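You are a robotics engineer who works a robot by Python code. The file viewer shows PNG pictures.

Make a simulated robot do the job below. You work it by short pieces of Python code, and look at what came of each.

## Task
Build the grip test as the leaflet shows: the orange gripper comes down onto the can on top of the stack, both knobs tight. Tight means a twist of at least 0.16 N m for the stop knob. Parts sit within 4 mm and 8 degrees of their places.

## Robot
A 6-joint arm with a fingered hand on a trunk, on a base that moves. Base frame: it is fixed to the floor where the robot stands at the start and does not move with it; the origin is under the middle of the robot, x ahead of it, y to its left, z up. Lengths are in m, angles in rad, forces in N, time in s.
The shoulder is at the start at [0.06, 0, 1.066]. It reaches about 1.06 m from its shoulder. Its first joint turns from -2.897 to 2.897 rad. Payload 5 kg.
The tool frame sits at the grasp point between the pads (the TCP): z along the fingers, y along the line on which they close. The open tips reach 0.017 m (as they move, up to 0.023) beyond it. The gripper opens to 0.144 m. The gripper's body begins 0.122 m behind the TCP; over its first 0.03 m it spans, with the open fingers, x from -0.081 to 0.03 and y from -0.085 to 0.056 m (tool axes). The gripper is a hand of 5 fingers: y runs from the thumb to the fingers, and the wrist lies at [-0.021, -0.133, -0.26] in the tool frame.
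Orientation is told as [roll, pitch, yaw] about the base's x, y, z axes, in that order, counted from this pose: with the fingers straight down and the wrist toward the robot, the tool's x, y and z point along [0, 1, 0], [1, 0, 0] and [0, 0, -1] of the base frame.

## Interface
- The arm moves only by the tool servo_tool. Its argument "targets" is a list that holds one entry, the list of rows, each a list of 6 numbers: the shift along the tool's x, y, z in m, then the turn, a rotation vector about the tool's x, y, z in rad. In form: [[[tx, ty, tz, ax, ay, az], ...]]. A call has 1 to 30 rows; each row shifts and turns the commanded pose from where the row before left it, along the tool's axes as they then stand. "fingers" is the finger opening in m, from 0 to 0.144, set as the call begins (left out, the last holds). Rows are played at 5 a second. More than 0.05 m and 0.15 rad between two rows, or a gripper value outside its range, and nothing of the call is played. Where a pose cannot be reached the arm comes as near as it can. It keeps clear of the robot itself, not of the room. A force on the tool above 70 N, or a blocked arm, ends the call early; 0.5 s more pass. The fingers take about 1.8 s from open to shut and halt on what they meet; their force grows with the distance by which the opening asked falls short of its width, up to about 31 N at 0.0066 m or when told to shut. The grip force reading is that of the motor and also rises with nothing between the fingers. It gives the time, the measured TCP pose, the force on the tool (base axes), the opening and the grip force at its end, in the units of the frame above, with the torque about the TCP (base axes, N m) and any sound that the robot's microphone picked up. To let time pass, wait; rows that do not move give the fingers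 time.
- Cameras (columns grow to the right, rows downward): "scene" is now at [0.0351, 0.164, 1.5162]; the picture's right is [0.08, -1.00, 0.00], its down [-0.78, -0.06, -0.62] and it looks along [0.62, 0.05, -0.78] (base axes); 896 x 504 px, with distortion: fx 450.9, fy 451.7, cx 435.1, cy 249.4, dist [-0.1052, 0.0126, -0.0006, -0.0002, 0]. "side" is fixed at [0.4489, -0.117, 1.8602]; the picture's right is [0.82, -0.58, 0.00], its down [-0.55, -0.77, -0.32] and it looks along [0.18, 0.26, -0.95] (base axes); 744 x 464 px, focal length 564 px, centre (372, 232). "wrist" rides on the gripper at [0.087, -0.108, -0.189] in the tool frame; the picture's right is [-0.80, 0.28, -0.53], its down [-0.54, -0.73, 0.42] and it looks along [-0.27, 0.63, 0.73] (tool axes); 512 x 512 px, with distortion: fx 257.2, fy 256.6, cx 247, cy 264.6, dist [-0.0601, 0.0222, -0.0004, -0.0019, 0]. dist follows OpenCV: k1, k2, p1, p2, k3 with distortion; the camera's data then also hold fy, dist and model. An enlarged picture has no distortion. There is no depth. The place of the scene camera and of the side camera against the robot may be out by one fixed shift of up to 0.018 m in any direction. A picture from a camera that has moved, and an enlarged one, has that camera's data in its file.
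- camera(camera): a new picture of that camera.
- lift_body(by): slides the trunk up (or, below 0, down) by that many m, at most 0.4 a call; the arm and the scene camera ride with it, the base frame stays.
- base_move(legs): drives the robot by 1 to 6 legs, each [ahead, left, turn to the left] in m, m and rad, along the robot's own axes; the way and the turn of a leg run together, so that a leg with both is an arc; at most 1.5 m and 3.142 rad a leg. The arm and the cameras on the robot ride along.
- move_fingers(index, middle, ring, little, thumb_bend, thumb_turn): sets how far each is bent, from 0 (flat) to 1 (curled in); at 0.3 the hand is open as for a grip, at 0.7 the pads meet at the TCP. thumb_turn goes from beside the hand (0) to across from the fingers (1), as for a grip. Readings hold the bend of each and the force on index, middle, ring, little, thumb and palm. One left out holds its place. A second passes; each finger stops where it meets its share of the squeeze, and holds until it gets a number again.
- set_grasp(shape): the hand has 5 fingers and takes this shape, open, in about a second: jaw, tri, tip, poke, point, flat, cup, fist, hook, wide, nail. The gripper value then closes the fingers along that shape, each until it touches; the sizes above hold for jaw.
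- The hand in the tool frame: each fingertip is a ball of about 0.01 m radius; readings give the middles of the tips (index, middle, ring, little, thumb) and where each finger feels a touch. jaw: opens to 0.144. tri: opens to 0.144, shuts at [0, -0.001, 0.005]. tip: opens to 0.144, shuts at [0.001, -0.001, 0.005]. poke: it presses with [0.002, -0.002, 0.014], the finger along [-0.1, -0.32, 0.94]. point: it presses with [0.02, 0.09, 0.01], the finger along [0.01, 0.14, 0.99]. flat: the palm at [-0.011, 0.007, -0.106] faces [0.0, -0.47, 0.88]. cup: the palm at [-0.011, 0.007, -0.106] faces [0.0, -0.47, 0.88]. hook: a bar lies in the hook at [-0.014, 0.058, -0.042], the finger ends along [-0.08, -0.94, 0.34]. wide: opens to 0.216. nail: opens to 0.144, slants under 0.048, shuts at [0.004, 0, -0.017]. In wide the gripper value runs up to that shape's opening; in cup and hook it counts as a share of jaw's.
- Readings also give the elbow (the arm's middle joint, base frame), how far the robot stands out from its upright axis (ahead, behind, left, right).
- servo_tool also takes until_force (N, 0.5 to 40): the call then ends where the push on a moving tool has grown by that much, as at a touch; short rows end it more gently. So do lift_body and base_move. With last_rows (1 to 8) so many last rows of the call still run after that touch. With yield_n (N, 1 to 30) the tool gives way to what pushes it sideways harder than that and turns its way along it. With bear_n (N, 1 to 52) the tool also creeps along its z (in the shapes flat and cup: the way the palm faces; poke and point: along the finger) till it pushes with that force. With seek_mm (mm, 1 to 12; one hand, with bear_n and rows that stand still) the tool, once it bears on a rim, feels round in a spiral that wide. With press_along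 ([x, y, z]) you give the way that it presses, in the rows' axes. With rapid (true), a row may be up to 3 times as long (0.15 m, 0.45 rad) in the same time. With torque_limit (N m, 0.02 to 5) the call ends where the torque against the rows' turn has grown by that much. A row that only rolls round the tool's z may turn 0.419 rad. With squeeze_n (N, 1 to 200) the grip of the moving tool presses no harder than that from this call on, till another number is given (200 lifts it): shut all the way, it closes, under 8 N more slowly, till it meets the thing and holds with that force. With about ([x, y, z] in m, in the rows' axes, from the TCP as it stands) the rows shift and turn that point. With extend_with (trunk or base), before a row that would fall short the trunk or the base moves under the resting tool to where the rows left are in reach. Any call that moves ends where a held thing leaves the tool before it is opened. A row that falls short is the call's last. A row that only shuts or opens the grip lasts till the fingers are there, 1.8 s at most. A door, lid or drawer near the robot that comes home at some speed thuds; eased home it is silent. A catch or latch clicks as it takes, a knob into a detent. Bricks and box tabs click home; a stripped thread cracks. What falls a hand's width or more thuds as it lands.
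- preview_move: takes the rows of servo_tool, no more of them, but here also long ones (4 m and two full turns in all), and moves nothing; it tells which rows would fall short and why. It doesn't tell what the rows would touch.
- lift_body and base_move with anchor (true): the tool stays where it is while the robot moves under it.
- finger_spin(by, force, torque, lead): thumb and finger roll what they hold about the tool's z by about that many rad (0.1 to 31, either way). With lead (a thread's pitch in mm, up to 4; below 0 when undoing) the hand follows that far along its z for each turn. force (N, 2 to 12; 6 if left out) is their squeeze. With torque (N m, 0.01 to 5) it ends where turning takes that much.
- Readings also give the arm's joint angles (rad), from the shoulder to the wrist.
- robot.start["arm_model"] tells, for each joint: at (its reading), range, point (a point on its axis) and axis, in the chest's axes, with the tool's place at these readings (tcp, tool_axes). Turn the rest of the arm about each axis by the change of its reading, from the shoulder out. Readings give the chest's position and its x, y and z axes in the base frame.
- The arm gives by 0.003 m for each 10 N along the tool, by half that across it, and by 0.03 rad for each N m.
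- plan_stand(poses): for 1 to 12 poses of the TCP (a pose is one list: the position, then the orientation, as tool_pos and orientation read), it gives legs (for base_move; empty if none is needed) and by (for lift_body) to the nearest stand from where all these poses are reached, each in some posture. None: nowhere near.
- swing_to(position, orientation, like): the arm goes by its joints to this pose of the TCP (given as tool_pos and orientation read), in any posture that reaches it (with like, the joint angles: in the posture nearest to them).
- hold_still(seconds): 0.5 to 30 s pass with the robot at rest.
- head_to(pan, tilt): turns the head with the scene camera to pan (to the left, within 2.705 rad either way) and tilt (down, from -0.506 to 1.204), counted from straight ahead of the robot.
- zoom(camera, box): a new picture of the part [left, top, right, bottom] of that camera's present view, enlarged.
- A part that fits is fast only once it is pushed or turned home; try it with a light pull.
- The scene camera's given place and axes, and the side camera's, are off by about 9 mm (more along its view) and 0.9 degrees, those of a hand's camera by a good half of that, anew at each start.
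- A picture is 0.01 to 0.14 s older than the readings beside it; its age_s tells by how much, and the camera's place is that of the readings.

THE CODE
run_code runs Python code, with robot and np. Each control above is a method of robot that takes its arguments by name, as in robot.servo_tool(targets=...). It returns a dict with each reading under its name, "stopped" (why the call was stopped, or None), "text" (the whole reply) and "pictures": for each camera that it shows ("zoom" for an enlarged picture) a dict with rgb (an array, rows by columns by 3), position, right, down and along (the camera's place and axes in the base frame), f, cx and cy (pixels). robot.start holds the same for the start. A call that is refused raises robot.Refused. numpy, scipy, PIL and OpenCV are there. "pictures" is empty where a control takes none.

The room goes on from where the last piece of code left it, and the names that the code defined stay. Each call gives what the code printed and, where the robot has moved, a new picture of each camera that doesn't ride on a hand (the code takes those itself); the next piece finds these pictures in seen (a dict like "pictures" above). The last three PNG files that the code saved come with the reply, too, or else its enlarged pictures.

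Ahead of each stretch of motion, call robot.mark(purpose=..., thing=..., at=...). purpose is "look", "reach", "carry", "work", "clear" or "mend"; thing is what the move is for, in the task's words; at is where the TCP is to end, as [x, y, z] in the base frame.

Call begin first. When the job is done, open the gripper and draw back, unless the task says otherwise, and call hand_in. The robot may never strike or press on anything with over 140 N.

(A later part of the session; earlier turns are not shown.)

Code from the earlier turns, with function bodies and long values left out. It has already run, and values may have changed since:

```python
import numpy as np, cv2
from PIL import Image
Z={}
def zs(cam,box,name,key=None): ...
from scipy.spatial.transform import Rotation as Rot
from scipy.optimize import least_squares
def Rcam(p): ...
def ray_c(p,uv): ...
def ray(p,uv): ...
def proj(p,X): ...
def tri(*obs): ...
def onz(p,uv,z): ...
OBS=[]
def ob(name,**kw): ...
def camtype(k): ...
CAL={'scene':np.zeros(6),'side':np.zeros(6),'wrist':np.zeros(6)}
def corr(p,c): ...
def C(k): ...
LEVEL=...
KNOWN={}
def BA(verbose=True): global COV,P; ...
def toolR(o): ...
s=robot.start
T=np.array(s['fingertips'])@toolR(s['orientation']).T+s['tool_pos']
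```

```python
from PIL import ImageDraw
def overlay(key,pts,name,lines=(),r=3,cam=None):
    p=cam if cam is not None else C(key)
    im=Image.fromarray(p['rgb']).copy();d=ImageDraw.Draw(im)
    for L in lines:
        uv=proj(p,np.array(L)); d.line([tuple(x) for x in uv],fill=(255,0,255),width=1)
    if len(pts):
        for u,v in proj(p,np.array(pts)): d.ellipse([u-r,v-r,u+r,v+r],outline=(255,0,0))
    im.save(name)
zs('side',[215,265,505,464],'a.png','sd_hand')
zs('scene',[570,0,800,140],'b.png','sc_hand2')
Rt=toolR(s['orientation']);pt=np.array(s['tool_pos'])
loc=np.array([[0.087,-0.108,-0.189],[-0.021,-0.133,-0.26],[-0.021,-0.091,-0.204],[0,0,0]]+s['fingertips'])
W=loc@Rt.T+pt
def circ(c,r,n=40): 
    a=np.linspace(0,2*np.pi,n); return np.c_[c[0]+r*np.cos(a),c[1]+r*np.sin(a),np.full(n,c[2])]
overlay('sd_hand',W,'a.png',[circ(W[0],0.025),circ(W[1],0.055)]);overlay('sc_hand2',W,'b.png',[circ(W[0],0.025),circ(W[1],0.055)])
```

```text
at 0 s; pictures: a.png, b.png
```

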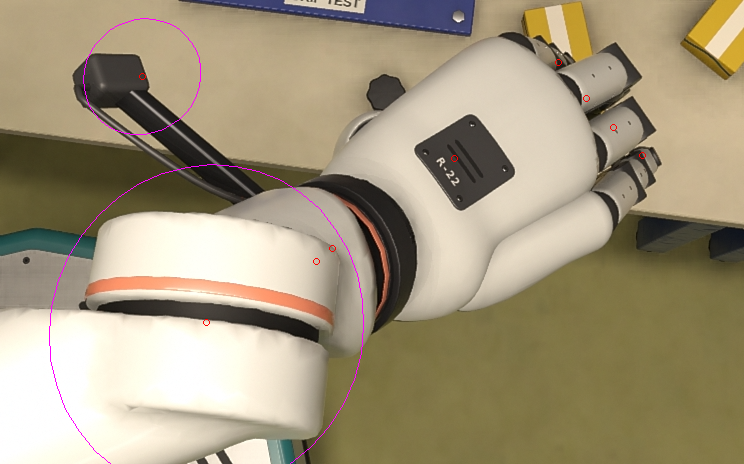

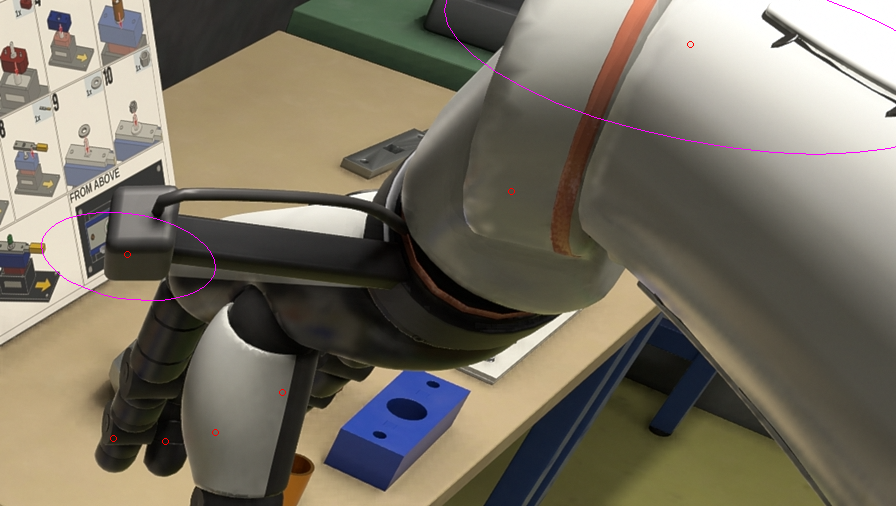

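```python
AM=robot.start['arm_model']
q_at=np.array(AM['at']);APT=np.array(AM['point']);AAX=np.array(AM['axis']);JI=[0,1,3,4,5,6]
QR=np.array(AM['range'])
S=robot.start
def fk(q,chest=None):
    chest=np.array(S['chest position']) if chest is None else chest
    R=np.eye(3);t=np.zeros(3);pts={}
    for j in JI:
        pts[j]=R@APT[j]+t+chest
        Rj=Rot.from_rotvec(AAX[j]/np.linalg.norm(AAX[j])*(q[j]-q_at[j])).as_matrix()
        t=R@(APT[j]-Rj@APT[j])+t;R=R@Rj
    return R@np.array(AM['tcp'])+t+chest,R@np.array(AM['tool_axes']).T,pts
def ik(p,R,q0,chest=None):
    def f(x):
        q=np.zeros(7);q[JI]=x;a,b,_=fk(q,chest)
        return np.r_[a-p,0.3*Rot.from_matrix(b@R.T).as_rotvec()]
    r=least_squares(f,np.array(q0)[JI],method='lm');q=np.zeros(7);q[JI]=r.x
    return q,np.linalg.norm(r.fun)
def seg(a,b,r,n=6): return [np.r_[np.array(a)+(np.array(b)-np.array(a))*t,r] for t in np.linspace(0,1,n)]
def hand_spheres(w):
    h=w/2+0.011
    L={'cam':[np.array([0.091,-0.117,-0.199,0.02])]+seg((0.091,-0.117,-0.199),(0,-0.085,-0.195),0.012),
       'wrist':[np.array([-0.021,-0.133,-0.26,0.062]),np.array([-0.021,-0.1,-0.215,0.05]),np.array([-0.021,-0.08,-0.19,0.042])],
       'palm':sum([seg((x,-0.05,-0.16),(x,0.03,-0.115),0.025) for x in (0.007,-0.025,-0.056)],[]),
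       'thumb':seg((0,-0.05,-0.13),(0,-max(0.05,h),-0.065),0.022)+seg((0,-max(0.05,h),-0.065),(0,-h,0.012),0.011)}
    F=[]
    for x0,x1,zt in ((0.02,0.009,0.012),(-0.008,-0.016,0.012),(-0.036,-0.039,0.006),(-0.069,-0.061,-0.014)):
        m=((x0+x1)/2,max(0.055,h+0.012),zt-0.06)
        F+=seg((x0,0.04,-0.11),m,0.013,4)+seg(m,(x1,h,zt),0.011,5)
    L['fing']=F
    return {k:np.array(v) for k,v in L.items()}
def clear(p,R,w,q=None):
    H={k:np.c_[v[:,:3]@R.T+p,v[:,3]] for k,v in hand_spheres(w).items()}
    if q is not None:
        _,_,pts=fk(q); H['fore']=np.array(seg(pts[5],pts[4],0.052,12))
    out={}
    for k,v in H.items():
        for n in ('postL','postR'):
            dz=np.maximum(v[:,2]-P[n][2],0);d=np.sqrt(((v[:,:2]-P[n][:2])**2).sum(1)+dz**2)-v[:,3]-0.006
            out[k+'-'+n]=d.min()
        o=P['leafBR'];a=P['leafBL']-o;a[2]=0;b=P['leafTR']-o
        la,lb=np.linalg.norm(a),np.linalg.norm(b);a=a/la;b=b/lb
        e=v[:,:3]-o;c=np.outer(np.clip(e@a,0,la),a)+np.outer(np.clip(e@b,0,lb),b)
        out[k+'-leaf']=(np.linalg.norm(e-c,axis=1)-v[:,3]).min()
    return out
def worst(o,n=3): return [(k,int(round(v*1000))) for k,v in sorted(o.items(),key=lambda x:x[1])[:n]]
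def Ry(deg,pitch=0,roll=0): return toolR([0,0,np.radians(deg)])@Rot.from_euler('xy',[pitch,roll],degrees=True).as_matrix()
def cen(pre): return np.mean([P[pre+str(i)] for i in (1,2,3,4)],0)
def ang(v): return np.degrees(np.arctan2(v[1],v[0]))
FC=(P['postL']+P['postR'])/2;FY=ang(P['postR']-P['postL'])+90
print(FC,FY,np.linalg.norm(P['postR']-P['postL']))
for pre in ('cM','cR','cL','pl'):
    print(pre,cen(pre),[(round(np.linalg.norm(P[pre+str(i)]-P[pre+str(i%4+1)]),4),round(ang(P[pre+str(i)]-P[pre+str(i%4+1)]),1)) for i in (1,2,3,4)])
def test(name,c,z,yaw,w,off=0,q0=None):
    R=Ry(yaw);p=np.r_[c[:2],z]+R[:,0]*off
    q=np.array(S['joint angles']) if q0 is None else q0
    p0,R0,_=fk(q);rv=Rot.from_matrix(R@R0.T).as_rotvec()
    for t in np.linspace(0,1,8)[1:]: q,e=ik(p0+(p-p0)*t,Rot.from_rotvec(rv*t).as_matrix()@R0,q)
    print(name,yaw,np.round(q,2),round(e,4),worst(clear(p,R,w,q)));return q
for y in (-26,-18): test('cM',cen('cM'),0.757,y,0.075,0.008)
qf=test('fix1',FC,0.77,47,0.07,0.008)
test('fix3',FC,0.84,47,0.07,0.008)
test('fixTop',FC,1.04,47,0.07,0.0)
for y in (102.5,-77.5): test('cR',cen('cR'),0.757,y,0.075,0.008)
test('cL',cen('cL'),0.757,68,0.07,0.008)
for y in (85.4,-94.6,-4.6): test('plate',cen('pl'),0.752,y,0.08,0.0)
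for y in (0,20,47): test('can',P['can'],0.80,y,0.08,0.0)
test('grip',P['pin'],0.815,33.2,0.08,0.0)
for y in (47,68,90): test('green',P['green'],0.753,y,0.08,0.0)
for y in (30,47,60): test('knobF',P['knobF'],0.757,y,0.05,0.0)
for y in (0,20,47): test('knobN',P['knobN'],0.757,y,0.05,0.0)
```

```text
[0.6064 0.2076 1.0072] 47.05201219321785 0.19080047165567615
cM [ 0.6992 -0.0025  0.7634] [(np.float64(0.0991), np.float64(64.0)), (np.float64(0.0519), np.float64(-25.1)), (np.float64(0.1004), np.float64(-116.5)), (np.float64(0.0509), np.float64(153.5))]
cR [ 0.8535 -0.0573  0.7635] [(np.float64(0.0485), np.float64(103.7)), (np.float64(0.1004), np.float64(13.2)), (np.float64(0.0499), np.float64(-75.6)), (np.float64(0.101), np.float64(-167.6))]
cL [0.5093 0.4388 0.7635] [(np.float64(0.0489), np.float64(67.5)), (np.float64(0.0998), np.float64(-21.7)), (np.float64(0.05), np.float64(-112.2)), (np.float64(0.1), np.float64(157.7))]
pl [0.8825 0.1258 0.7414] [(np.float64(0.0587), np.float64(86.0)), (np.float64(0.1102), np.float64(-4.7)), (np.float64(0.0585), np.float64(-93.3)), (np.float64(0.1109), np.float64(175.4))]
cM -26 [-0.08  0.64  0.    1.87 -1.5   0.37  1.75] 0.0 [('cam-postR', 13), ('wrist-postR', 74), ('palm-postR', 80)]
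cM -18 [-0.05  0.63  0.    1.9  -1.62  0.25  1.79] 0.0 [('cam-postR', 34), ('palm-postR', 86), ('wrist-postR', 91)]
fix1 47 [-0.21  0.54  0.    2.01  1.37  0.41 -2.08] 0.0 [('palm-postR', 16), ('fing-postR', 34), ('palm-postL', 49)]
fix3 47 [-0.21  0.39  0.    2.01  1.    0.45 -1.7 ] 0.0 [('palm-postR', 16), ('fing-postR', 34), ('palm-postL', 49)]
fixTop 47 [-0.2   0.13  0.    1.81  0.33  0.85 -1.17] 0.0 [('fing-postR', 57), ('fing-postL', 83), ('thumb-postL', 91)]
cR 102.5 [ 0.22  1.51  0.    0.21 -0.02  1.9  -2.65] 0.064 [('fing-postR', 185), ('palm-postR', 203), ('fore-postR', 220)]
cR -77.5 [-0.09  1.34  0.    0.55 -1.11  1.47  1.25] 0.0 [('fore-postR', 41), ('wrist-postR', 86), ('palm-postR', 170)]
cL 68 [-0.64  0.64  0.    1.87  1.32  0.37 -1.94] 0.0 [('wrist-postL', 8), ('fore-postL', 18), ('fing-leaf', 22)]
plate 85.4 [ 0.01  1.53  0.    0.21  0.22  1.53 -2.08] 0.0479 [('fore-postR', 94), ('cam-postR', 139), ('palm-postR', 169)]
plate -94.6 [-0.31  1.53  0.    0.21 -1.19  1.85  1.41] 0.0617 [('fore-postR', 3), ('fore-postL', 65), ('palm-postR', 120)]
plate -4.6 [-0.17  1.08  0.    1.06 -0.5   0.46  0.44] 0.0 [('fore-postR', -2), ('wrist-postR', 9), ('cam-postR', 97)]
can 0 [ 0.02  1.47  0.    0.21 -0.24  0.95 -0.28] 0.0034 [('fore-postR', 110), ('cam-postR', 152), ('wrist-postR', 159)]
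can 20 [ 0.07  1.47  0.    0.21  0.06  0.99 -0.82] 0.0164 [('fore-postR', 140), ('cam-postR', 147), ('wrist-postR', 201)]
can 47 [ 0.12  1.48  0.    0.21  0.27  1.17 -1.45] 0.0503 [('fore-postR', 167), ('cam-postR', 187), ('wrist-postR', 263)]
grip 33.2 [-0.31  0.76  0.    1.47  0.43  0.37 -0.81] 0.0 [('wrist-postR', 14), ('fore-postR', 29), ('cam-postL', 43)]
green 47 [-0.7   0.43  0.    2.29  2.75  0.27 -2.99] 0.0 [('palm-postL', 51), ('fing-postL', 57), ('wrist-postL', 96)]
green 68 [-0.59  0.47  0.    2.21  1.74  0.41 -2.46] 0.0 [('palm-postL', 43), ('wrist-postL', 67), ('fore-postL', 83)]
green 90 [-0.53  0.54  0.    2.08  1.14  0.66 -2.38] 0.0 [('wrist-postL', 26), ('palm-postL', 31), ('fore-postL', 36)]
knobF 30 [-0.6   1.17  0.    0.87 -0.23  0.53  0.01] 0.0 [('palm-leaf', 7), ('thumb-leaf', 13), ('wrist-leaf', 37)]
knobF 47 [-0.54  1.22  0.    0.79  0.17  0.62 -0.67] 0.0 [('palm-leaf', 17), ('thumb-leaf', 28), ('fore-postL', 31)]
knobF 60 [-0.51  1.31  0.    0.61  0.28  0.83 -1.05] 0.0 [('fore-postL', 21), ('palm-leaf', 23), ('thumb-leaf', 39)]
knobN 0 [-0.12  0.4   0.    2.33  0.38 -0.28 -0.13] 0.0 [('fing-postR', 66), ('palm-postR', 77), ('cam-postL', 120)]
knobN 20 [-0.    0.42  0.    2.29  2.21  0.32 -2.68] 0.0 [('fing-postR', 60), ('palm-postR', 74), ('thumb-postR', 154)]
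knobN 47 [ 0.11  0.49  0.    2.16  1.29  0.59 -2.39] 0.0 [('fing-postR', 59), ('palm-postR', 72), ('fing-postL', 146)]
at 0 s; pictures: none, as the robot has not moved
```

```python
TN=np.array([np.cos(np.radians(46.9)),np.sin(np.radians(46.9)),0]);TT=np.array([TN[1],-TN[0],0])
print('edge n',P['tabNR']@TN,'u',P['tabNR']@TT)
print(onz(C('sd0'),(49,300),0.728)@np.array([TT,TN]).T)
WR=np.array([-0.021,-0.133,-0.26]);HAX=np.array([0,0.602,0.798])
_,_,p0=fk(q_at);L1=np.linalg.norm(p0[3]-p0[1]);L2=np.linalg.norm(p0[5]-p0[3]);print(L1,L2)
keys=[('cM',cen('cM'),0.757,-20),('cR',cen('cR'),0.757,103),('cL',cen('cL'),0.757,68),('pl',cen('pl'),0.752,85.4),('can',P['can'],0.80,40),
('grip',P['pin'],0.815,33.2),('green',P['green'],0.753,68),('kF',P['knobF'],0.757,50),('kN',P['knobN'],0.757,47),('f1',FC,0.77,47),('fT',FC,1.06,47),('pL',P['postL'],1.03,47),('pR',P['postR'],1.03,47)]
def evalstand(u,n,hd,dz,verbose=False):
    b=TT*u+TN*n;Rb=Rot.from_euler('z',hd,degrees=True).as_matrix();ch=np.array([0,0,1.0663+dz])
    out=[]
    for name,c,z,yaw in keys:
        p=np.r_[c[:2],z];R=Ry(yaw);pl=Rb.T@(p-b);Rl=Rb.T@R
        wl=pl+Rl@WR;az=np.arctan2(wl[1],wl[0]-0.06);rel=np.radians(yaw-hd)-az
        q,e=ik(pl,Rl,[-az,0.5,0,1.6,np.clip(rel*1.5,-1.2,1.2),0.7,-0.5-np.clip(rel*2,-1.6,1.6)],ch)
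        _,_,pts=fk(q,ch);F=np.array(seg(Rb@pts[5]+b,Rb@pts[4]+b,0.052,14))
        cl=min((np.sqrt(((F[:,:2]-P[k][:2])**2).sum(1)+np.maximum(F[:,2]-1.007,0)**2)-0.058).min() for k in ('postL','postR'))
        out.append((name,q,e,cl))
        if verbose: print('  ',name,np.round(q,2),round(e,3),int(cl*1000))
    return out
for u in (0.12,0.2,0.28,0.36):
  for hd in (0,47):
    for dz in (0,-0.08,-0.16):
        o=evalstand(u,0.0,hd,dz)
        print(u,hd,dz,'err',round(max(x[2] for x in o),3),'elb',min((round(x[1][3],2),x[0]) for x in o),'bend',min((round(x[1][5],2),x[0]) for x in o),'clr',min((int(x[3]*1000),x[0]) for x in o),'maxelb',round(max(x[1][3] for x in o),2))
```

```text
edge n 0.36804639982211107 u 0.7627047821834957
[-0.2786  0.3646]
0.35587916488606075 0.41210336082104454
0.12 0 0 err 0.0 elb (np.float64(0.38), 'cR') bend (np.float64(0.21), 'grip') clr (9, 'cL') maxelb 2.42
0.12 0 -0.08 err 0.0 elb (np.float64(0.4), 'cR') bend (np.float64(0.21), 'green') clr (9, 'cL') maxelb 2.43
0.12 0 -0.16 err 0.003 elb (np.float64(0.21), 'cR') bend (np.float64(0.33), 'green') clr (4, 'kF') maxelb 2.38
0.12 47 0 err 0.016 elb (np.float64(0.21), 'cR') bend (np.float64(0.24), 'grip') clr (9, 'cL') maxelb 2.37
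0.12 47 -0.08 err 0.016 elb (np.float64(0.21), 'cR') bend (np.float64(0.28), 'green') clr (9, 'cL') maxelb 2.38
0.12 47 -0.16 err 0.021 elb (np.float64(0.21), 'cR') bend (np.float64(0.39), 'green') clr (8, 'kF') maxelb 2.33
0.2 0 0 err 0.0 elb (np.float64(0.99), 'kF') bend (np.float64(-0.23), 'f1') clr (9, 'cL') maxelb 2.55
0.2 0 -0.08 err 0.0 elb (np.float64(0.99), 'kF') bend (np.float64(0.08), 'green') clr (9, 'cL') maxelb 2.56
0.2 0 -0.16 err 0.0 elb (np.float64(0.94), 'kF') bend (np.float64(0.26), 'green') clr (9, 'cL') maxelb 2.51
0.2 47 0 err 0.0 elb (np.float64(0.88), 'cR') bend (np.float64(-0.28), 'f1') clr (9, 'cL') maxelb 2.53
0.2 47 -0.08 err 0.0 elb (np.float64(0.89), 'cR') bend (np.float64(-0.14), 'green') clr (9, 'cL') maxelb 2.54
0.2 47 -0.16 err 0.0 elb (np.float64(0.83), 'cR') bend (np.float64(0.27), 'green') clr (9, 'cL') maxelb 2.49
0.28 0 0 err 0.0 elb (np.float64(0.96), 'kF') bend (np.float64(-0.45), 'kN') clr (9, 'cL') maxelb 2.64
0.28 0 -0.08 err 0.0 elb (np.float64(0.97), 'kF') bend (np.float64(-0.18), 'kN') clr (9, 'cL') maxelb 2.65
0.28 0 -0.16 err 0.0 elb (np.float64(0.91), 'kF') bend (np.float64(0.27), 'green') clr (9, 'cL') maxelb 2.59
0.28 47 0 err 0.0 elb (np.float64(1.1), 'kF') bend (np.float64(-0.24), 'f1') clr (9, 'cL') maxelb 2.65
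0.28 47 -0.08 err 0.0 elb (np.float64(1.11), 'kF') bend (np.float64(-0.08), 'f1') clr (9, 'cL') maxelb 2.66
0.28 47 -0.16 err 0.0 elb (np.float64(1.06), 'kF') bend (np.float64(0.24), 'green') clr (9, 'cL') maxelb 2.6
0.36 0 0 err 0.0 elb (np.float64(0.86), 'kF') bend (np.float64(-0.44), 'kN') clr (9, 'cL') maxelb 2.66
0.36 0 -0.08 err 0.0 elb (np.float64(0.87), 'kF') bend (np.float64(-0.1), 'kN') clr (9, 'cL') maxelb 2.67
0.36 0 -0.16 err 0.0 elb (np.float64(0.81), 'kF') bend (np.float64(0.26), 'kN') clr (9, 'cL') maxelb 2.61
0.36 47 0 err 0.0 elb (np.float64(1.05), 'kF') bend (np.float64(-0.47), 'kN') clr (9, 'cL') maxelb 2.71
0.36 47 -0.08 err 0.0 elb (np.float64(1.06), 'kF') bend (np.float64(-0.12), 'kN') clr (9, 'cL') maxelb 2.72
0.36 47 -0.16 err 0.0 elb (np.float64(1.01), 'kF') bend (np.float64(0.28), 'f1') clr (9, 'cL') maxelb 2.65
at 0 s; pictures: none, as the robot has not moved
```

```python
for u,dz in ((0.2,-0.16),(0.2,-0.2),(0.17,-0.14)):
    print(u,dz);evalstand(u,0,0,dz,True)
r=robot.preview_move(targets=[[[0.0,0.1,0.1,0,0,0]]]);print(r['text'])
zs('scene',[380,380,720,504],'a.png');zs('side',[100,290,400,464],'b.png');
```

```text
0.2 -0.16
   cM [-0.42  0.06  0.    2.23 -1.09  0.64  1.33] 0.0 104
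   cR [ 0.06  0.88  0.    1.    0.05  1.81 -2.55] 0.0 262
   cL [-1.02  0.37  0.    1.82  0.22  0.38 -0.53] 0.0 9
   pl [-0.18  0.88  0.    1.01  0.3   1.37 -1.95] 0.0 140
   can [-0.06  0.75  0.    1.12  0.27  0.94 -1.16] 0.0 212
   grip [-0.64  0.38  0.    1.65 -0.21  0.54 -0.03] 0.0 29
   green [-1.08  0.12  0.    2.17  0.24  0.26 -0.44] 0.0 82
   kF [-0.81  0.91  0.    0.94 -0.13  0.75 -0.3 ] 0.0 15
   kN [-0.31 -0.21  0.    2.51  0.75  0.45 -1.36] 0.0 208
   f1 [-0.62  0.05  0.    2.2   0.36  0.32 -0.67] 0.0 96
   fT [-0.62 -0.13  0.    1.66 -0.17  1.16 -0.56] 0.0 290
   pL [-0.86 -0.16  0.    1.76 -0.31  1.05 -0.23] 0.0 255
   pR [-0.4  -0.06  0.    1.66 -0.    1.13 -0.83] 0.0 255
0.2 -0.2
   cM [-0.42 -0.01  0.    2.19 -0.99  0.72  1.17] 0.0 104
   cR [ 0.06  0.85  0.    0.95  0.01  1.9  -2.55] 0.0 258
   cL [-1.02  0.32  0.    1.78  0.13  0.48 -0.49] 0.0 9
   pl [-0.18  0.85  0.    0.96  0.25  1.45 -1.92] 0.0 136
   can [-0.06  0.72  0.    1.05  0.21  1.03 -1.13] 0.0 206
   grip [-0.64  0.34  0.    1.6  -0.23  0.65 -0.07] 0.0 29
   green [-1.08  0.06  0.    2.13  0.11  0.37 -0.38] 0.0 82
   kF [-0.81  0.89  0.    0.88 -0.17  0.85 -0.31] 0.0 5
   kN [-0.31 -0.29  0.    2.46  0.54  0.56 -1.18] 0.0 208
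   f1 [-0.62 -0.01  0.    2.16  0.22  0.44 -0.58] 0.0 96
   fT [-0.62 -0.11  0.    1.54 -0.22  1.28 -0.58] 0.0 290
   pL [-0.86 -0.15  0.    1.65 -0.35  1.17 -0.27] 0.0 255
   pR [-0.4  -0.05  0.    1.54 -0.06  1.24 -0.83] 0.0 255
0.17 -0.14
   cM [-0.35  0.13  0.    2.21 -1.12  0.56  1.37] 0.0 104
   cR [ 0.09  0.99  0.    0.85  0.01  1.87 -2.58] 0.0 254
   cL [-0.96  0.39  0.    1.85  0.38  0.35 -0.72] 0.0 9
   pl [-0.15  0.97  0.    0.9   0.28  1.42 -1.98] 0.0 134
   can [-0.03  0.84  0.    1.01  0.27  0.97 -1.19] 0.0 206
   grip [-0.58  0.41  0.    1.65 -0.13  0.5  -0.12] 0.0 29
   green [-1.01  0.14  0.    2.2   0.53  0.22 -0.78] 0.0 82
   kF [-0.77  0.93  0.    0.95 -0.08  0.72 -0.36] 0.0 17
   kN [-0.23 -0.12  0.    2.48  0.91  0.47 -1.6 ] 0.0 208
   f1 [-0.55  0.1   0.    2.2   0.58  0.31 -0.94] 0.0 96
   fT [-0.55 -0.12  0.    1.69 -0.1   1.11 -0.64] 0.0 290
   pL [-0.78 -0.17  0.    1.81 -0.24  0.99 -0.31] 0.0 255
   pR [-0.34 -0.02  0.    1.67  0.05  1.1  -0.91] 0.0 255
every row is in reach
fingertips at the last pose, as now bent (base frame): [[0.717, -0.038, 1.015], [0.718, -0.063, 1.014], [0.719, -0.086, 1.02], [0.716, -0.108, 1.046], [0.553, -0.047, 1.017]]
at 0 s; pictures: scene, side, a.png, b.png
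```

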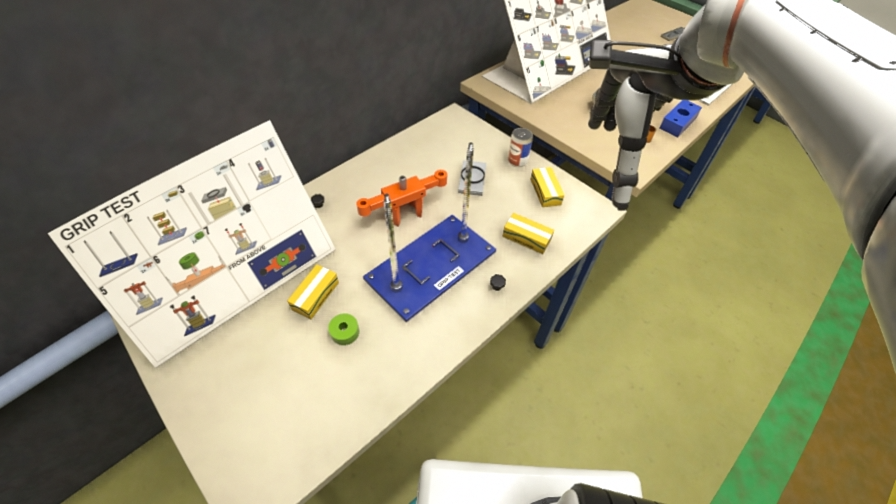

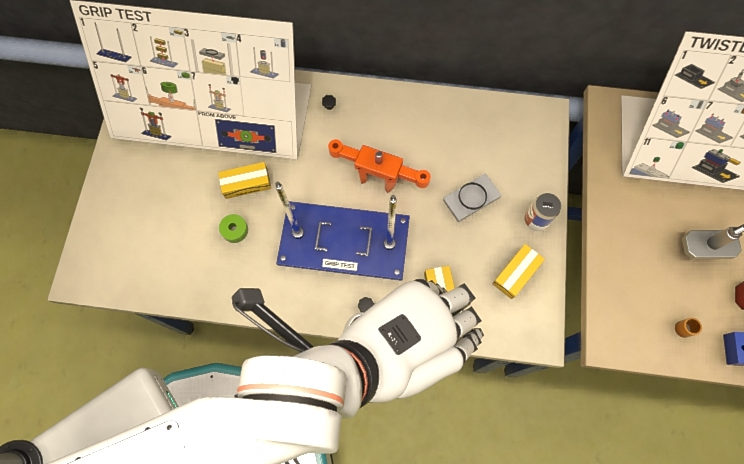

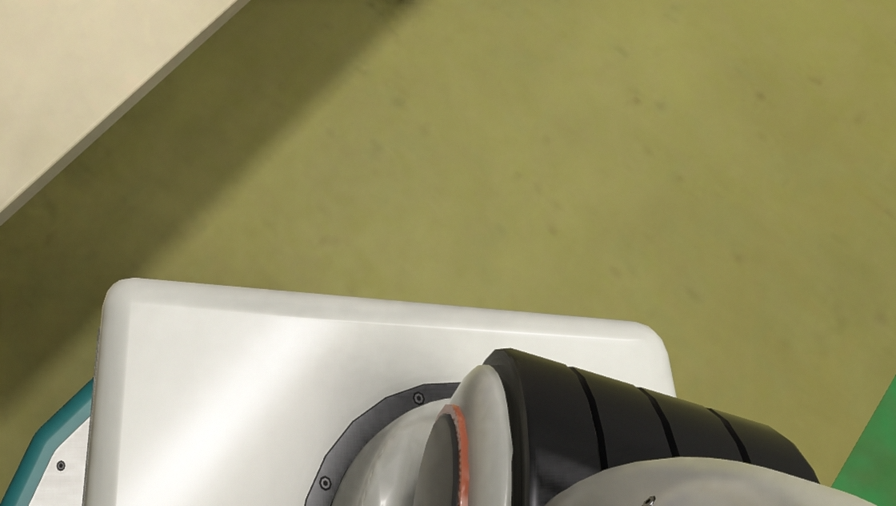

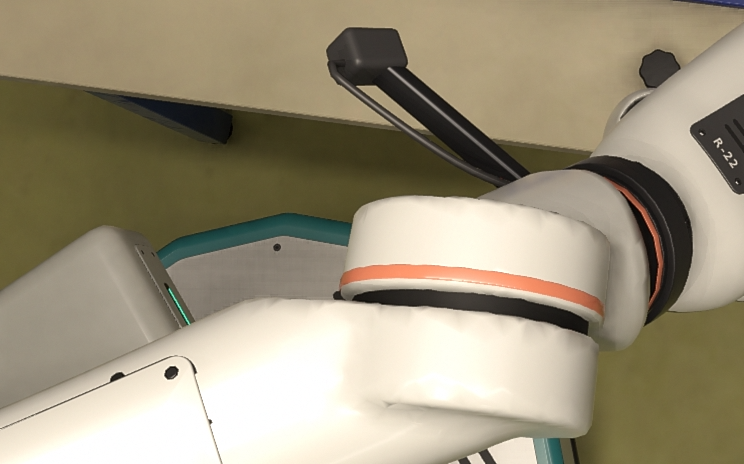

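```python
print(onz(C('sc0'),(423,463),0.86)@np.array([TT,TN]).T)
def upd(r,show=True):
    global S
    S=r
    if show:
        print({k:r[k] for k in ('t','stopped','tool_pos','orientation','ft_force','ft_torque','width','gripper_force','finger forces','joint angles','chest position') if k in r})
        extra=[l for l in r['text'].split('\n') if l.split(':')[0] not in r]
        if extra: print(extra)
    return r
robot.mark(purpose='reach',thing='first carton',at=[0.70,0.0,0.757])
upd(robot.base_move(legs=[[0.146,-0.137,0]]))
upd(robot.lift_body(by=-0.18))
upd(robot.head_to(pan=0.38,tilt=0.80))
print(S['text'])
```

```text
[0.0032 0.2541]
{'t': 1.9, 'stopped': None, 'tool_pos': [0.6837, -0.1857, 1.1183], 'orientation': [-0.001, 0.001, 0.0], 'ft_force': [1.0, -0.9, -0.6], 'ft_torque': [-0.01, 0.06, -0.02], 'width': 0.1436, 'gripper_force': 0.0, 'finger forces': [0.0, 0.1, 0.0, 0.1, 0.1, 0.0], 'joint angles': [0.197, -0.283, 0.0, 2.037, -0.061, 0.885, -0.517], 'chest position': [0.1474, -0.1372, 1.0667]}
{'t': 4.6, 'stopped': None, 'tool_pos': [0.6837, -0.1862, 0.9404], 'orientation': [-0.001, -0.001, 0.0], 'ft_force': [0.0, -0.4, 0.6], 'ft_torque': [0.02, -0.03, 0.0], 'width': 0.1436, 'gripper_force': 0.1, 'finger forces': [0.1, 0.0, 0.1, 0.1, 0.0, 0.0], 'joint angles': [0.197, -0.283, 0.0, 2.044, -0.056, 0.876, -0.517], 'chest position': [0.1477, -0.1377, 0.8894]}
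{'t': 5.8, 'stopped': None, 'tool_pos': [0.6841, -0.1859, 0.9402], 'orientation': [-0.001, -0.001, 0.0], 'ft_force': [-0.4, -0.4, 0.5], 'ft_torque': [0.03, 0.04, -0.04], 'width': 0.1436, 'gripper_force': 0.1, 'finger forces': [0.0, 0.0, 0.1, 0.0, 0.0, 0.0], 'joint angles': [0.197, -0.281, 0.0, 2.042, -0.058, 0.876, -0.515], 'chest position': [0.1477, -0.1377, 0.8893]}
t: 5.8
tool_pos: [0.6841, -0.1859, 0.9402]
orientation: [-0.001, -0.001, 0.0]
ft_force: [-0.4, -0.4, 0.5]
ft_torque: [0.03, 0.04, -0.04]
width: 0.1436
gripper_force: 0.1
shape: jaw
bend: [0.3, 0.3, 0.3, 0.3, 0.3, 0.97]
finger forces: [0.0, 0.0, 0.1, 0.0, 0.0, 0.0]
fingertips: [[0.0093, 0.0817, 0.0047], [-0.0166, 0.0823, 0.0056], [-0.0387, 0.0832, -0.0004], [-0.0605, 0.0806, -0.0255], [-0.0003, -0.0832, 0.0032]]
joint angles: [0.197, -0.281, 0.0, 2.042, -0.058, 0.876, -0.515]
elbow: [0.1489, -0.1257, 1.2398]
trunk travel left (down, up): [-0.295, 0.295]
robot x, y, heading: [0.1473, -0.1391, -0.001]
stands out: [0.644, 0.319, 0.319, 0.319]
chest position: [0.1477, -0.1377, 0.8893]
chest axes: [[1.0, 0.0001, -0.0004], [-0.0001, 1.0, -0.0003], [0.0004, 0.0003, 1.0]]
head pan, tilt: [0.382, 0.798]
at 6 s; pictures: scene, side
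```

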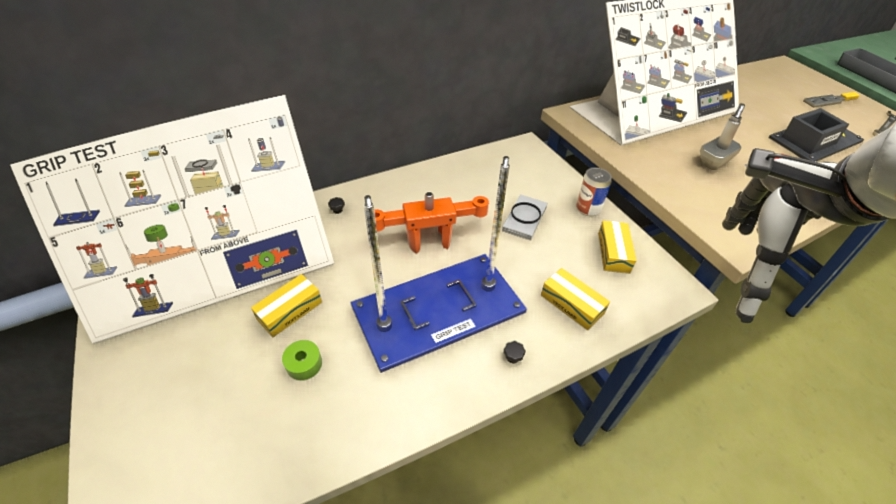

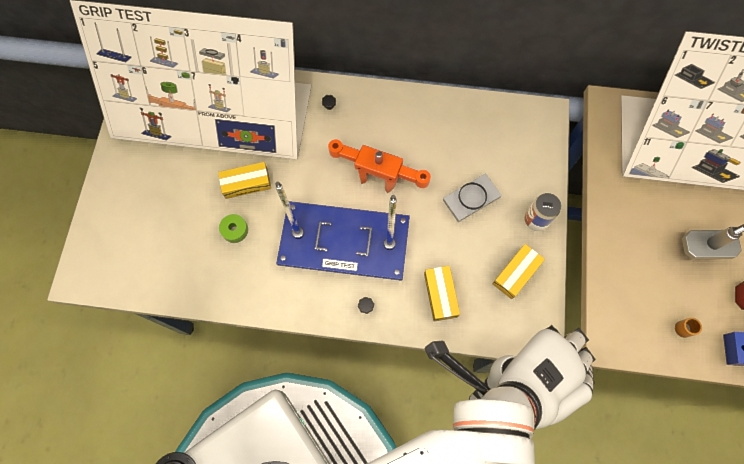

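```python
zs('scene',[340,240,540,375],'a.png','sc1_base')
zs('scene',[350,145,560,260],'b.png','sc1_grip')
zs('scene',[500,160,730,340],'c.png','sc1_right')
def pred(key,names=None):
    p=C(key);h,w=p['rgb'].shape[:2];out={}
    for n in (names or P):
        if (P[n]-p['position'])@p['along']<0.02: continue
        u,v=proj(p,P[n])[0]
        if 0<=u<w and 0<=v<h: out[n]=(int(round(u)),int(round(v)))
    print(key,out)
for k in ('sc1_base','sc1_grip','sc1_right'): pred(k)
```

```text
sc1_base {'bFL': (155, 241), 'bFR': (612, 76), 'bNL': (246, 444), 'bNR': (737, 244), 'cL2': (1, 191), 'cM4': (837, 167), 'knobN': (732, 413), 'lab1': (421, 356), 'lab2': (566, 298), 'lab3': (584, 326), 'lab4': (437, 386), 'leafBR': (53, 100)}
sc1_grip {'bFR': (570, 500), 'dotL': (274, 356), 'dotR': (433, 335), 'eyeL': (118, 314), 'eyeR': (560, 255), 'pin': (343, 226), 'pl1': (728, 228), 'pl2': (843, 261), 'pl3': (774, 402), 'pl4': (651, 366), 'postL': (85, 241), 'postR': (670, 72)}
sc1_right {'bFR': (77, 280), 'bNR': (168, 402), 'cM1': (290, 305), 'cM2': (424, 397), 'cM3': (377, 445), 'cM4': (240, 346), 'cR1': (403, 177), 'cR2': (473, 184), 'cR3': (497, 287), 'cR4': (419, 280), 'can': (392, 54), 'eyeR': (71, 126), 'lab2': (45, 441), 'lab3': (58, 461), 'pl1': (177, 108), 'pl2': (250, 129), 'pl3': (206, 219), 'pl4': (129, 195), 'postR': (140, 9), 'tabNR': (737, 394)}
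at 6 s; pictures: a.png, b.png, c.png
```

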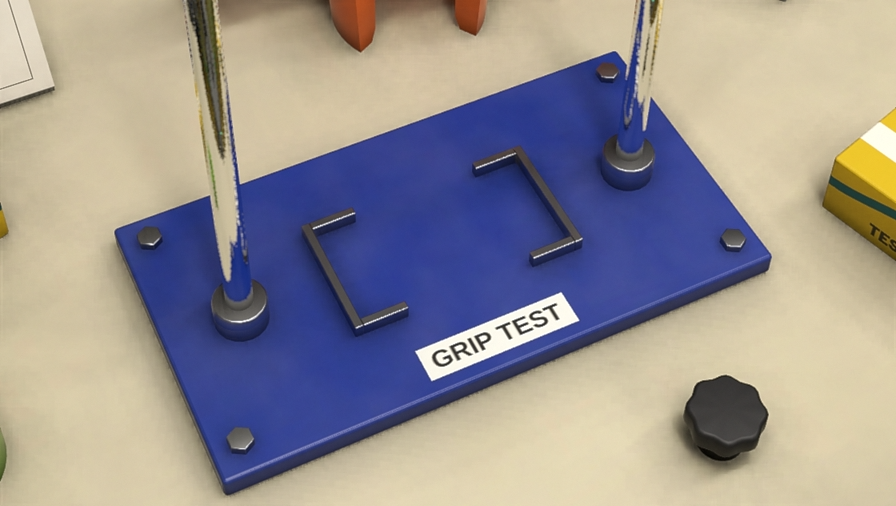

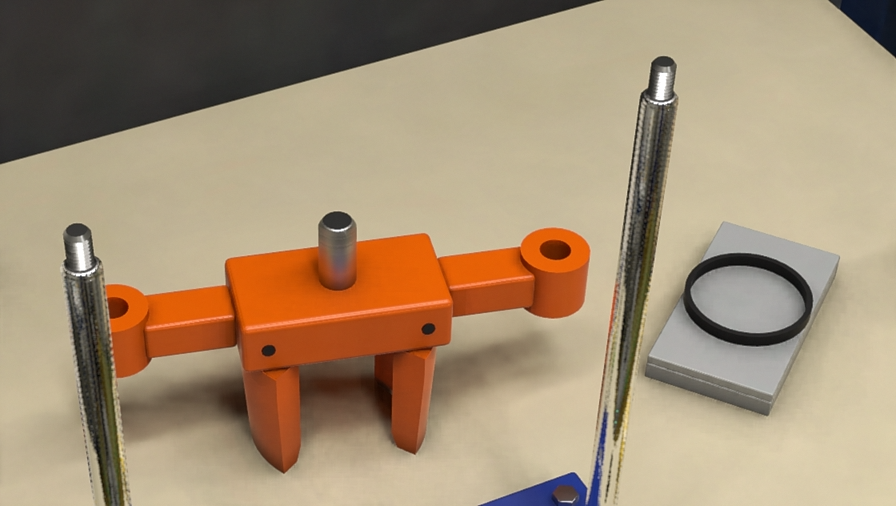

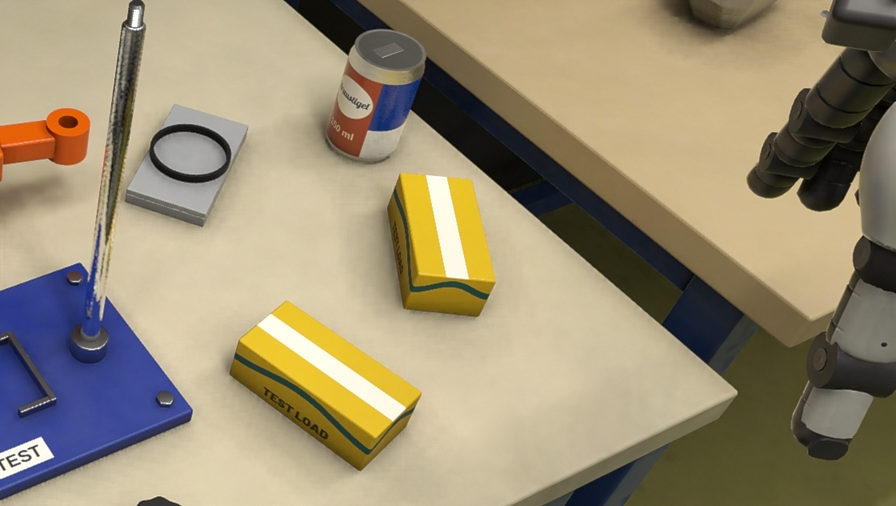

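```python
Z['w1']=robot.camera(camera='wrist')['pictures']['wrist']
pred('w1')
Image.fromarray(Z['w1']['rgb']).save('a.png')
zs('wrist',[0,150,130,300],'b.png','w1_a')
zs('wrist',[90,110,260,280],'c.png','w1_b')
pred('w1_a');pred('w1_b')
```

```text
w1 {'cM1': (63, 239), 'cM2': (104, 298), 'cM3': (62, 320), 'cM4': (18, 253), 'cR1': (155, 199), 'cR2': (181, 211), 'cR3': (166, 255), 'cR4': (135, 243), 'can': (168, 149), 'pl1': (79, 136), 'pl2': (108, 157), 'pl3': (58, 186), 'pl4': (23, 161), 'tabFR': (144, 86), 'tabNR': (234, 311)}
w1_a {'cM1': (252, 303), 'cM2': (392, 503), 'cM4': (96, 350), 'cR4': (498, 319), 'pl2': (403, 29), 'pl3': (233, 124), 'pl4': (109, 38)}
w1_b {'cR1': (201, 272), 'cR2': (277, 308), 'cR3': (234, 437), 'cR4': (141, 403), 'can': (239, 122), 'pl2': (57, 145)}
at 6 s; pictures: a.png, b.png, c.png
```

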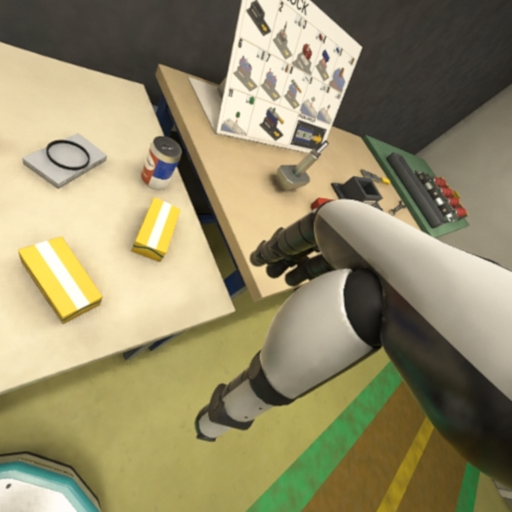

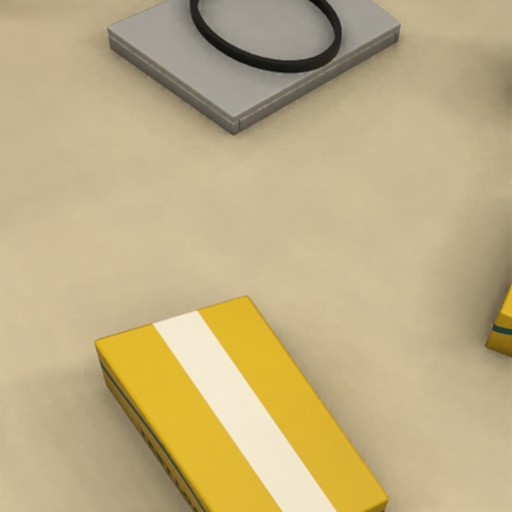

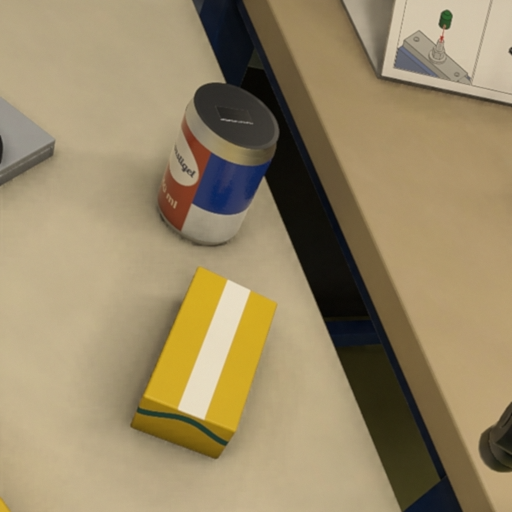

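```python
def obs(key,**kw):
    for n,uv in kw.items(): OBS.append((n,key,np.array(uv,float)))
obs('sc1_base',bFL=(150,236),bFR=(607,71),bNL=(240,438),bNR=(733,238),knobN=(726,409),lab1=(415,351),lab2=(562,292),lab3=(580,320),lab4=(432,381))
obs('sc1_grip',bFR=(565,494),dotL=(268,350),dotR=(428,328),eyeR=(555,249),pin=(337,219),pl1=(724,222),pl2=(840,255),pl3=(770,396),pl4=(648,360),postL=(77,230),postR=(663,62))
obs('sc1_right',bFR=(74,277),bNR=(165,398),cM1=(287,301),cM2=(421,395),cM3=(373,446),cM4=(238,343),cR1=(400,173),cR2=(472,179),cR3=(495,282),cR4=(414,277),can=(390,49),eyeR=(68,122),pl1=(174,105),pl2=(248,125),pl3=(204,216),pl4=(126,192),tabNR=(738,392))
obs('w1_a',cM1=(248,295),cM2=(388,500),cM4=(95,342),pl2=(400,24),pl3=(236,119),pl4=(108,32))
obs('w1_b',cR1=(199,267),cR2=(277,304),cR3=(234,433),cR4=(140,399),can=(236,116),pl2=(55,140))
# fence outer top corners
obs('sc1_base',fFL=(302,226),fNL=(356,328),fFR=(520,147),fNR=(582,239))
obs('sd_base',fFL=(265,197),fNL=(246,311),fFR=(485,223),fNR=(470,338))
obs('sc_base',fFL=(345,285),fNL=(415,349),fFR=(489,184),fNR=(559,243))
LEVEL.append(['fFL','fNL','fFR','fNR'])
BA()
```

```text
cost 59.32286691672233 n 180
{'scene': array([ 0.0038,  0.003 , -0.0038, -0.0032,  0.0037, -0.0031]), 'side': array([-0.002 , -0.0021, -0.001 ,  0.0006, -0.0047,  0.0002]), 'wrist': array([-0.0026,  0.0008, -0.0088,  0.0149,  0.0003, -0.0007])}
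big [('cR4', 'sc_right', np.float64(2.7)), ('cM3', 'sc1_right', np.float64(2.7))]
bFL [0.5531 0.3318 0.7538] [0.0013 0.0018 0.0041]
bFR [0.7253 0.1736 0.754 ] [0.0017 0.0019 0.0041]
bNL [0.4769 0.2494 0.754 ] [0.0013 0.0017 0.0041]
bNR [0.6493 0.0909 0.7541] [0.0017 0.0018 0.0041]
cL1 [0.5586 0.4444 0.7727] [0.0013 0.0019 0.004 ]
cL2 [0.5403 0.3994 0.7727] [0.0013 0.0018 0.004 ]
cL3 [0.4478 0.4353 0.7725] [0.0012 0.0018 0.004 ]
cL4 [0.4664 0.4814 0.7726] [0.0012 0.0019 0.004 ]
cM1 [0.7392 0.0367 0.7727] [0.0019 0.0019 0.004 ]
cM2 [ 0.6954 -0.0523  0.7725] [0.0019 0.0019 0.004 ]
cM3 [ 0.6483 -0.0306  0.7725] [0.002  0.0019 0.0041]
cM4 [0.6941 0.0587 0.772 ] [0.0018 0.0019 0.004 ]
cR1 [ 0.8919 -0.0154  0.7728] [0.0023 0.0021 0.004 ]
cR2 [ 0.9038 -0.0627  0.7728] [0.0023 0.0021 0.004 ]
cR3 [ 0.8064 -0.0861  0.7727] [0.0022 0.002  0.004 ]
cR4 [ 0.7933 -0.0377  0.7723] [0.0021 0.002  0.004 ]
can [0.9586 0.0151 0.8271] [0.0026 0.0022 0.0041]
dotL [0.704  0.3007 0.8119] [0.0016 0.0019 0.004 ]
dotR [0.7414 0.2438 0.812 ] [0.0017 0.0019 0.004 ]
eyeL [0.69   0.3648 0.8252] [0.0015 0.002  0.004 ]
eyeR [0.7953 0.2064 0.8252] [0.0018 0.002  0.004 ]
fFL [0.5811 0.2701 0.757 ] [0.0015 0.0018 0.0041]
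fFR [0.6613 0.1958 0.757 ] [0.0017 0.0019 0.0041]
fNL [0.541  0.2265 0.757 ] [0.0015 0.0018 0.0041]
fNR [0.6214 0.1524 0.7569] [0.0017 0.0018 0.0041]
green [0.4275 0.3636 0.7625] [0.0013 0.0018 0.0043]
knobF [0.7558 0.4947 0.7627] [0.0016 0.0022 0.0041]
knobN [0.5584 0.071  0.7628] [0.0018 0.0018 0.0042]
lab1 [0.5439 0.2005 0.7506] [0.0015 0.0018 0.0042]
lab2 [0.5954 0.1528 0.7506] [0.0016 0.0018 0.0042]
lab3 [0.5847 0.141  0.7505] [0.0016 0.0018 0.0042]
lab4 [0.5328 0.1887 0.7505] [0.0015 0.0018 0.0042]
leafBL [0.3142 0.7058 0.7497] [0.0023 0.0057 0.0082]
leafBR [0.6257 0.4314 0.731 ] [0.0032 0.0035 0.0071]
leafTL [0.4148 0.8194 1.0016] [0.0024 0.0056 0.0059]
leafTR [0.7315 0.5382 0.9973] [0.0032 0.0036 0.0054]
pin [0.7428 0.2855 0.8567] [0.0017 0.002  0.004 ]
pl1 [0.9331 0.1568 0.7515] [0.0022 0.0021 0.004 ]
pl2 [0.9292 0.0984 0.752 ] [0.0022 0.0021 0.004 ]
pl3 [0.8203 0.1064 0.7513] [0.002 0.002 0.004]
pl4 [0.8231 0.1646 0.751 ] [0.0019 0.002  0.004 ]
postL [0.531  0.2754 1.014 ] [0.0013 0.0017 0.0039]
postR [0.6707 0.1471 1.0141] [0.0017 0.0019 0.0039]
tabFR [1.2138 0.1959 0.7376] [0.0046 0.0032 0.0049]
tabNR [ 0.8047 -0.2452  0.7376] [0.0033 0.0025 0.0049]
at 6 s; pictures: none, as the robot has not moved
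```

```python
from scipy.spatial.transform import Slerp
from scipy.ndimage import gaussian_filter1d
def cur(): return np.array(S['tool_pos'],float),toolR(S['orientation'])
def plan(wps,v=0.04,wv=0.12,rnd=0.03,start=None,nmin=2):
    """wps: list of (pos,R). rounded polyline, eased in and out"""
    p0,R0=start if start is not None else cur()
    ps=[p0]+[np.array(p,float) for p,_ in wps];Rs=[R0]+[R for _,R in wps]
    L=[max(np.linalg.norm(ps[i+1]-ps[i]),Rot.from_matrix(Rs[i].T@Rs[i+1]).magnitude()*v/wv,1e-6) for i in range(len(wps))]
    s=np.r_[0,np.cumsum(L)];N=400;ss=np.linspace(0,s[-1],N)
    rv=np.array([Rot.from_matrix(R@R0.T).as_rotvec() for R in Rs])
    D=np.array([np.interp(ss,s,c) for c in np.c_[np.array(ps),rv].T]).T
    if len(wps)>1 and rnd>0:
        sg=rnd/2/(s[-1]/N);k=min(int(4*sg)+1,N-1)
        E=np.r_[2*D[0]-D[k:0:-1],D,2*D[-1]-D[-2:-k-2:-1]]
        D=gaussian_filter1d(E,sg,axis=0,mode='nearest')[k:k+N]
    n=max(nmin,int(np.ceil(s[-1]/v))+2)
    while True:
        w=np.minimum(1,np.minimum((np.arange(n)+0.7)/2.5,(n-np.arange(n)-0.3)/3.0));t=np.cumsum(w)/w.sum()
        if w.max()/w.sum()*s[-1]<=v*1.001: break
        n+=1
    Q=np.array([np.interp(t*s[-1],ss,c) for c in D.T]).T;Q[-1]=np.r_[ps[-1],rv[-1]]
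    return [(p0,R0)]+[(x[:3],Rot.from_rotvec(x[3:]).as_matrix()@R0) for x in Q]
def rows(path): return [np.r_[a[1].T@(b[0]-a[0]),Rot.from_matrix(a[1].T@b[1]).as_rotvec()].tolist() for a,b in zip(path[:-1],path[1:])]
def check(path,w,q=None):
    q=np.array(S['joint angles']) if q is None else q;o={};qs=[];em=0
    for p,R in path:
        q,e=ik(p,R,q);qs.append(q);em=max(em,e)
        for k,v in clear(p,R,w,q).items(): o[k]=min(o.get(k,9),v)
    qs=np.array(qs)
    print('rows',len(path)-1,'clear',worst(o,4),'ikerr',round(em,4),'minbend',round(np.abs(qs[:,5]).min(),2),'maxdq',np.abs(np.diff(qs,axis=0)).max().round(2),'qend',qs[-1].round(2))
    return qs[-1]
def go(path,still=0,**kw):
    rw=rows(path)+[[0]*6]*still
    r=upd(robot.servo_tool(targets=[rw],**kw))
    p,R=cur();print('pos err mm',((p-path[-1][0])*1000).round(1),'rot err deg',np.degrees(Rot.from_matrix(R@path[-1][1].T).as_rotvec()).round(2))
    return r
def rect(pre):
    X=np.array([P[pre+str(i)] for i in (1,2,3,4)]);c=X.mean(0)
    a=(X[0]-X[1])+(X[3]-X[2]);b=(X[1]-X[2])+(X[0]-X[3])
    l=a if np.linalg.norm(a)>np.linalg.norm(b) else b
    return c,ang(l)
FC=(P['postL']+P['postR'])/2;FY=ang(P['postR']-P['postL'])+90
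print(FC,FY,rect('cM'),rect('cR'),rect('cL'),rect('pl'),np.mean([P[k] for k in('fFL','fFR','fNL','fNR')],0))
c,a=rect('cM');Rg=Ry(a-90);pg=c+Rg[:,0]*0.006;pg[2]=c[2]-0.002
path=plan([(pg+[0,-0.008,0.065],Rg)])
q=check(path,0.1);check(plan([(pg,Rg)],start=path[-1]),0.08,q)
print(robot.preview_move(targets=[rows(path)])['text'])
robot.mark(purpose='reach',thing='first carton',at=pg.tolist())
go(path,fingers=0.08)
Z['w2']=robot.camera(camera='wrist')['pictures']['wrist'];pred('w2')
Image.fromarray(Z['w2']['rgb']).save('a.png');print(S['fingertips'])
```

```text
[0.6009 0.2113 1.014 ] 47.44014837673541 (array([0.6943, 0.0031, 0.7724]), np.float64(63.30647896575407)) (array([ 0.8488, -0.0505,  0.7726]), np.float64(13.133589209188882)) (array([0.5033, 0.4401, 0.7726]), np.float64(-21.57133903740445)) (array([0.8764, 0.1316, 0.7515]), np.float64(-4.142464933971611)) [0.6012 0.2112 0.757 ]
rows 8 clear [('cam-postR', 18), ('palm-postR', 88), ('wrist-postR', 89), ('thumb-postR', 95)] ikerr 0.0 minbend 0.77 maxdq 0.34 qend [-0.46 -0.06  0.    2.09 -0.97  0.96  1.1 ]
rows 4 clear [('cam-postR', 12), ('wrist-postR', 74), ('palm-postR', 80), ('fore-postR', 85)] ikerr 0.0 minbend 0.83 maxdq 0.08 qend [-0.48  0.04  0.    2.16 -1.06  0.83  1.32]
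every row is in reach
fingertips at the last pose, as now bent (base frame): [[0.772, -0.027, 0.83], [0.761, -0.05, 0.829], [0.752, -0.071, 0.835], [0.739, -0.089, 0.861], [0.621, 0.038, 0.832]]
{'t': 8.1, 'stopped': None, 'tool_pos': [0.6969, 0.0034, 0.8356], 'orientation': [-0.003, -0.001, -0.465], 'ft_force': [-0.4, -0.1, -0.7], 'ft_torque': [0.01, 0.02, 0.03], 'width': 0.0806, 'gripper_force': 0.1, 'finger forces': [0.0, 0.0, 0.0, 0.0, 0.0, 0.1], 'joint angles': [-0.466, -0.058, 0.0, 2.093, -0.977, 0.965, 1.1], 'chest position': [0.1478, -0.1373, 0.8893]}
pos err mm [-0.1  2.9  0.2] rot err deg [-0.18  0.03  0.05]
w2 {'bFR': (35, 299), 'bNR': (126, 387), 'cM1': (189, 294), 'cM2': (259, 336), 'cM3': (248, 378), 'cM4': (168, 335), 'cR1': (222, 202), 'cR2': (248, 205), 'cR3': (268, 261), 'cR4': (241, 263), 'can': (219, 136), 'fNR': (33, 433), 'knobN': (144, 510), 'lab2': (22, 476), 'lab3': (39, 491), 'pl1': (96, 149), 'pl2': (142, 167), 'pl3': (126, 230), 'pl4': (70, 215), 'tabFR': (98, 41), 'tabNR': (323, 285)}
[[0.0081, 0.0501, 0.0062], [-0.0162, 0.0498, 0.0056], [-0.0396, 0.0511, 0.0008], [-0.0601, 0.0537, -0.0177], [0.0002, -0.0521, 0.0036]]
at 8 s; pictures: scene, side, a.png
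```

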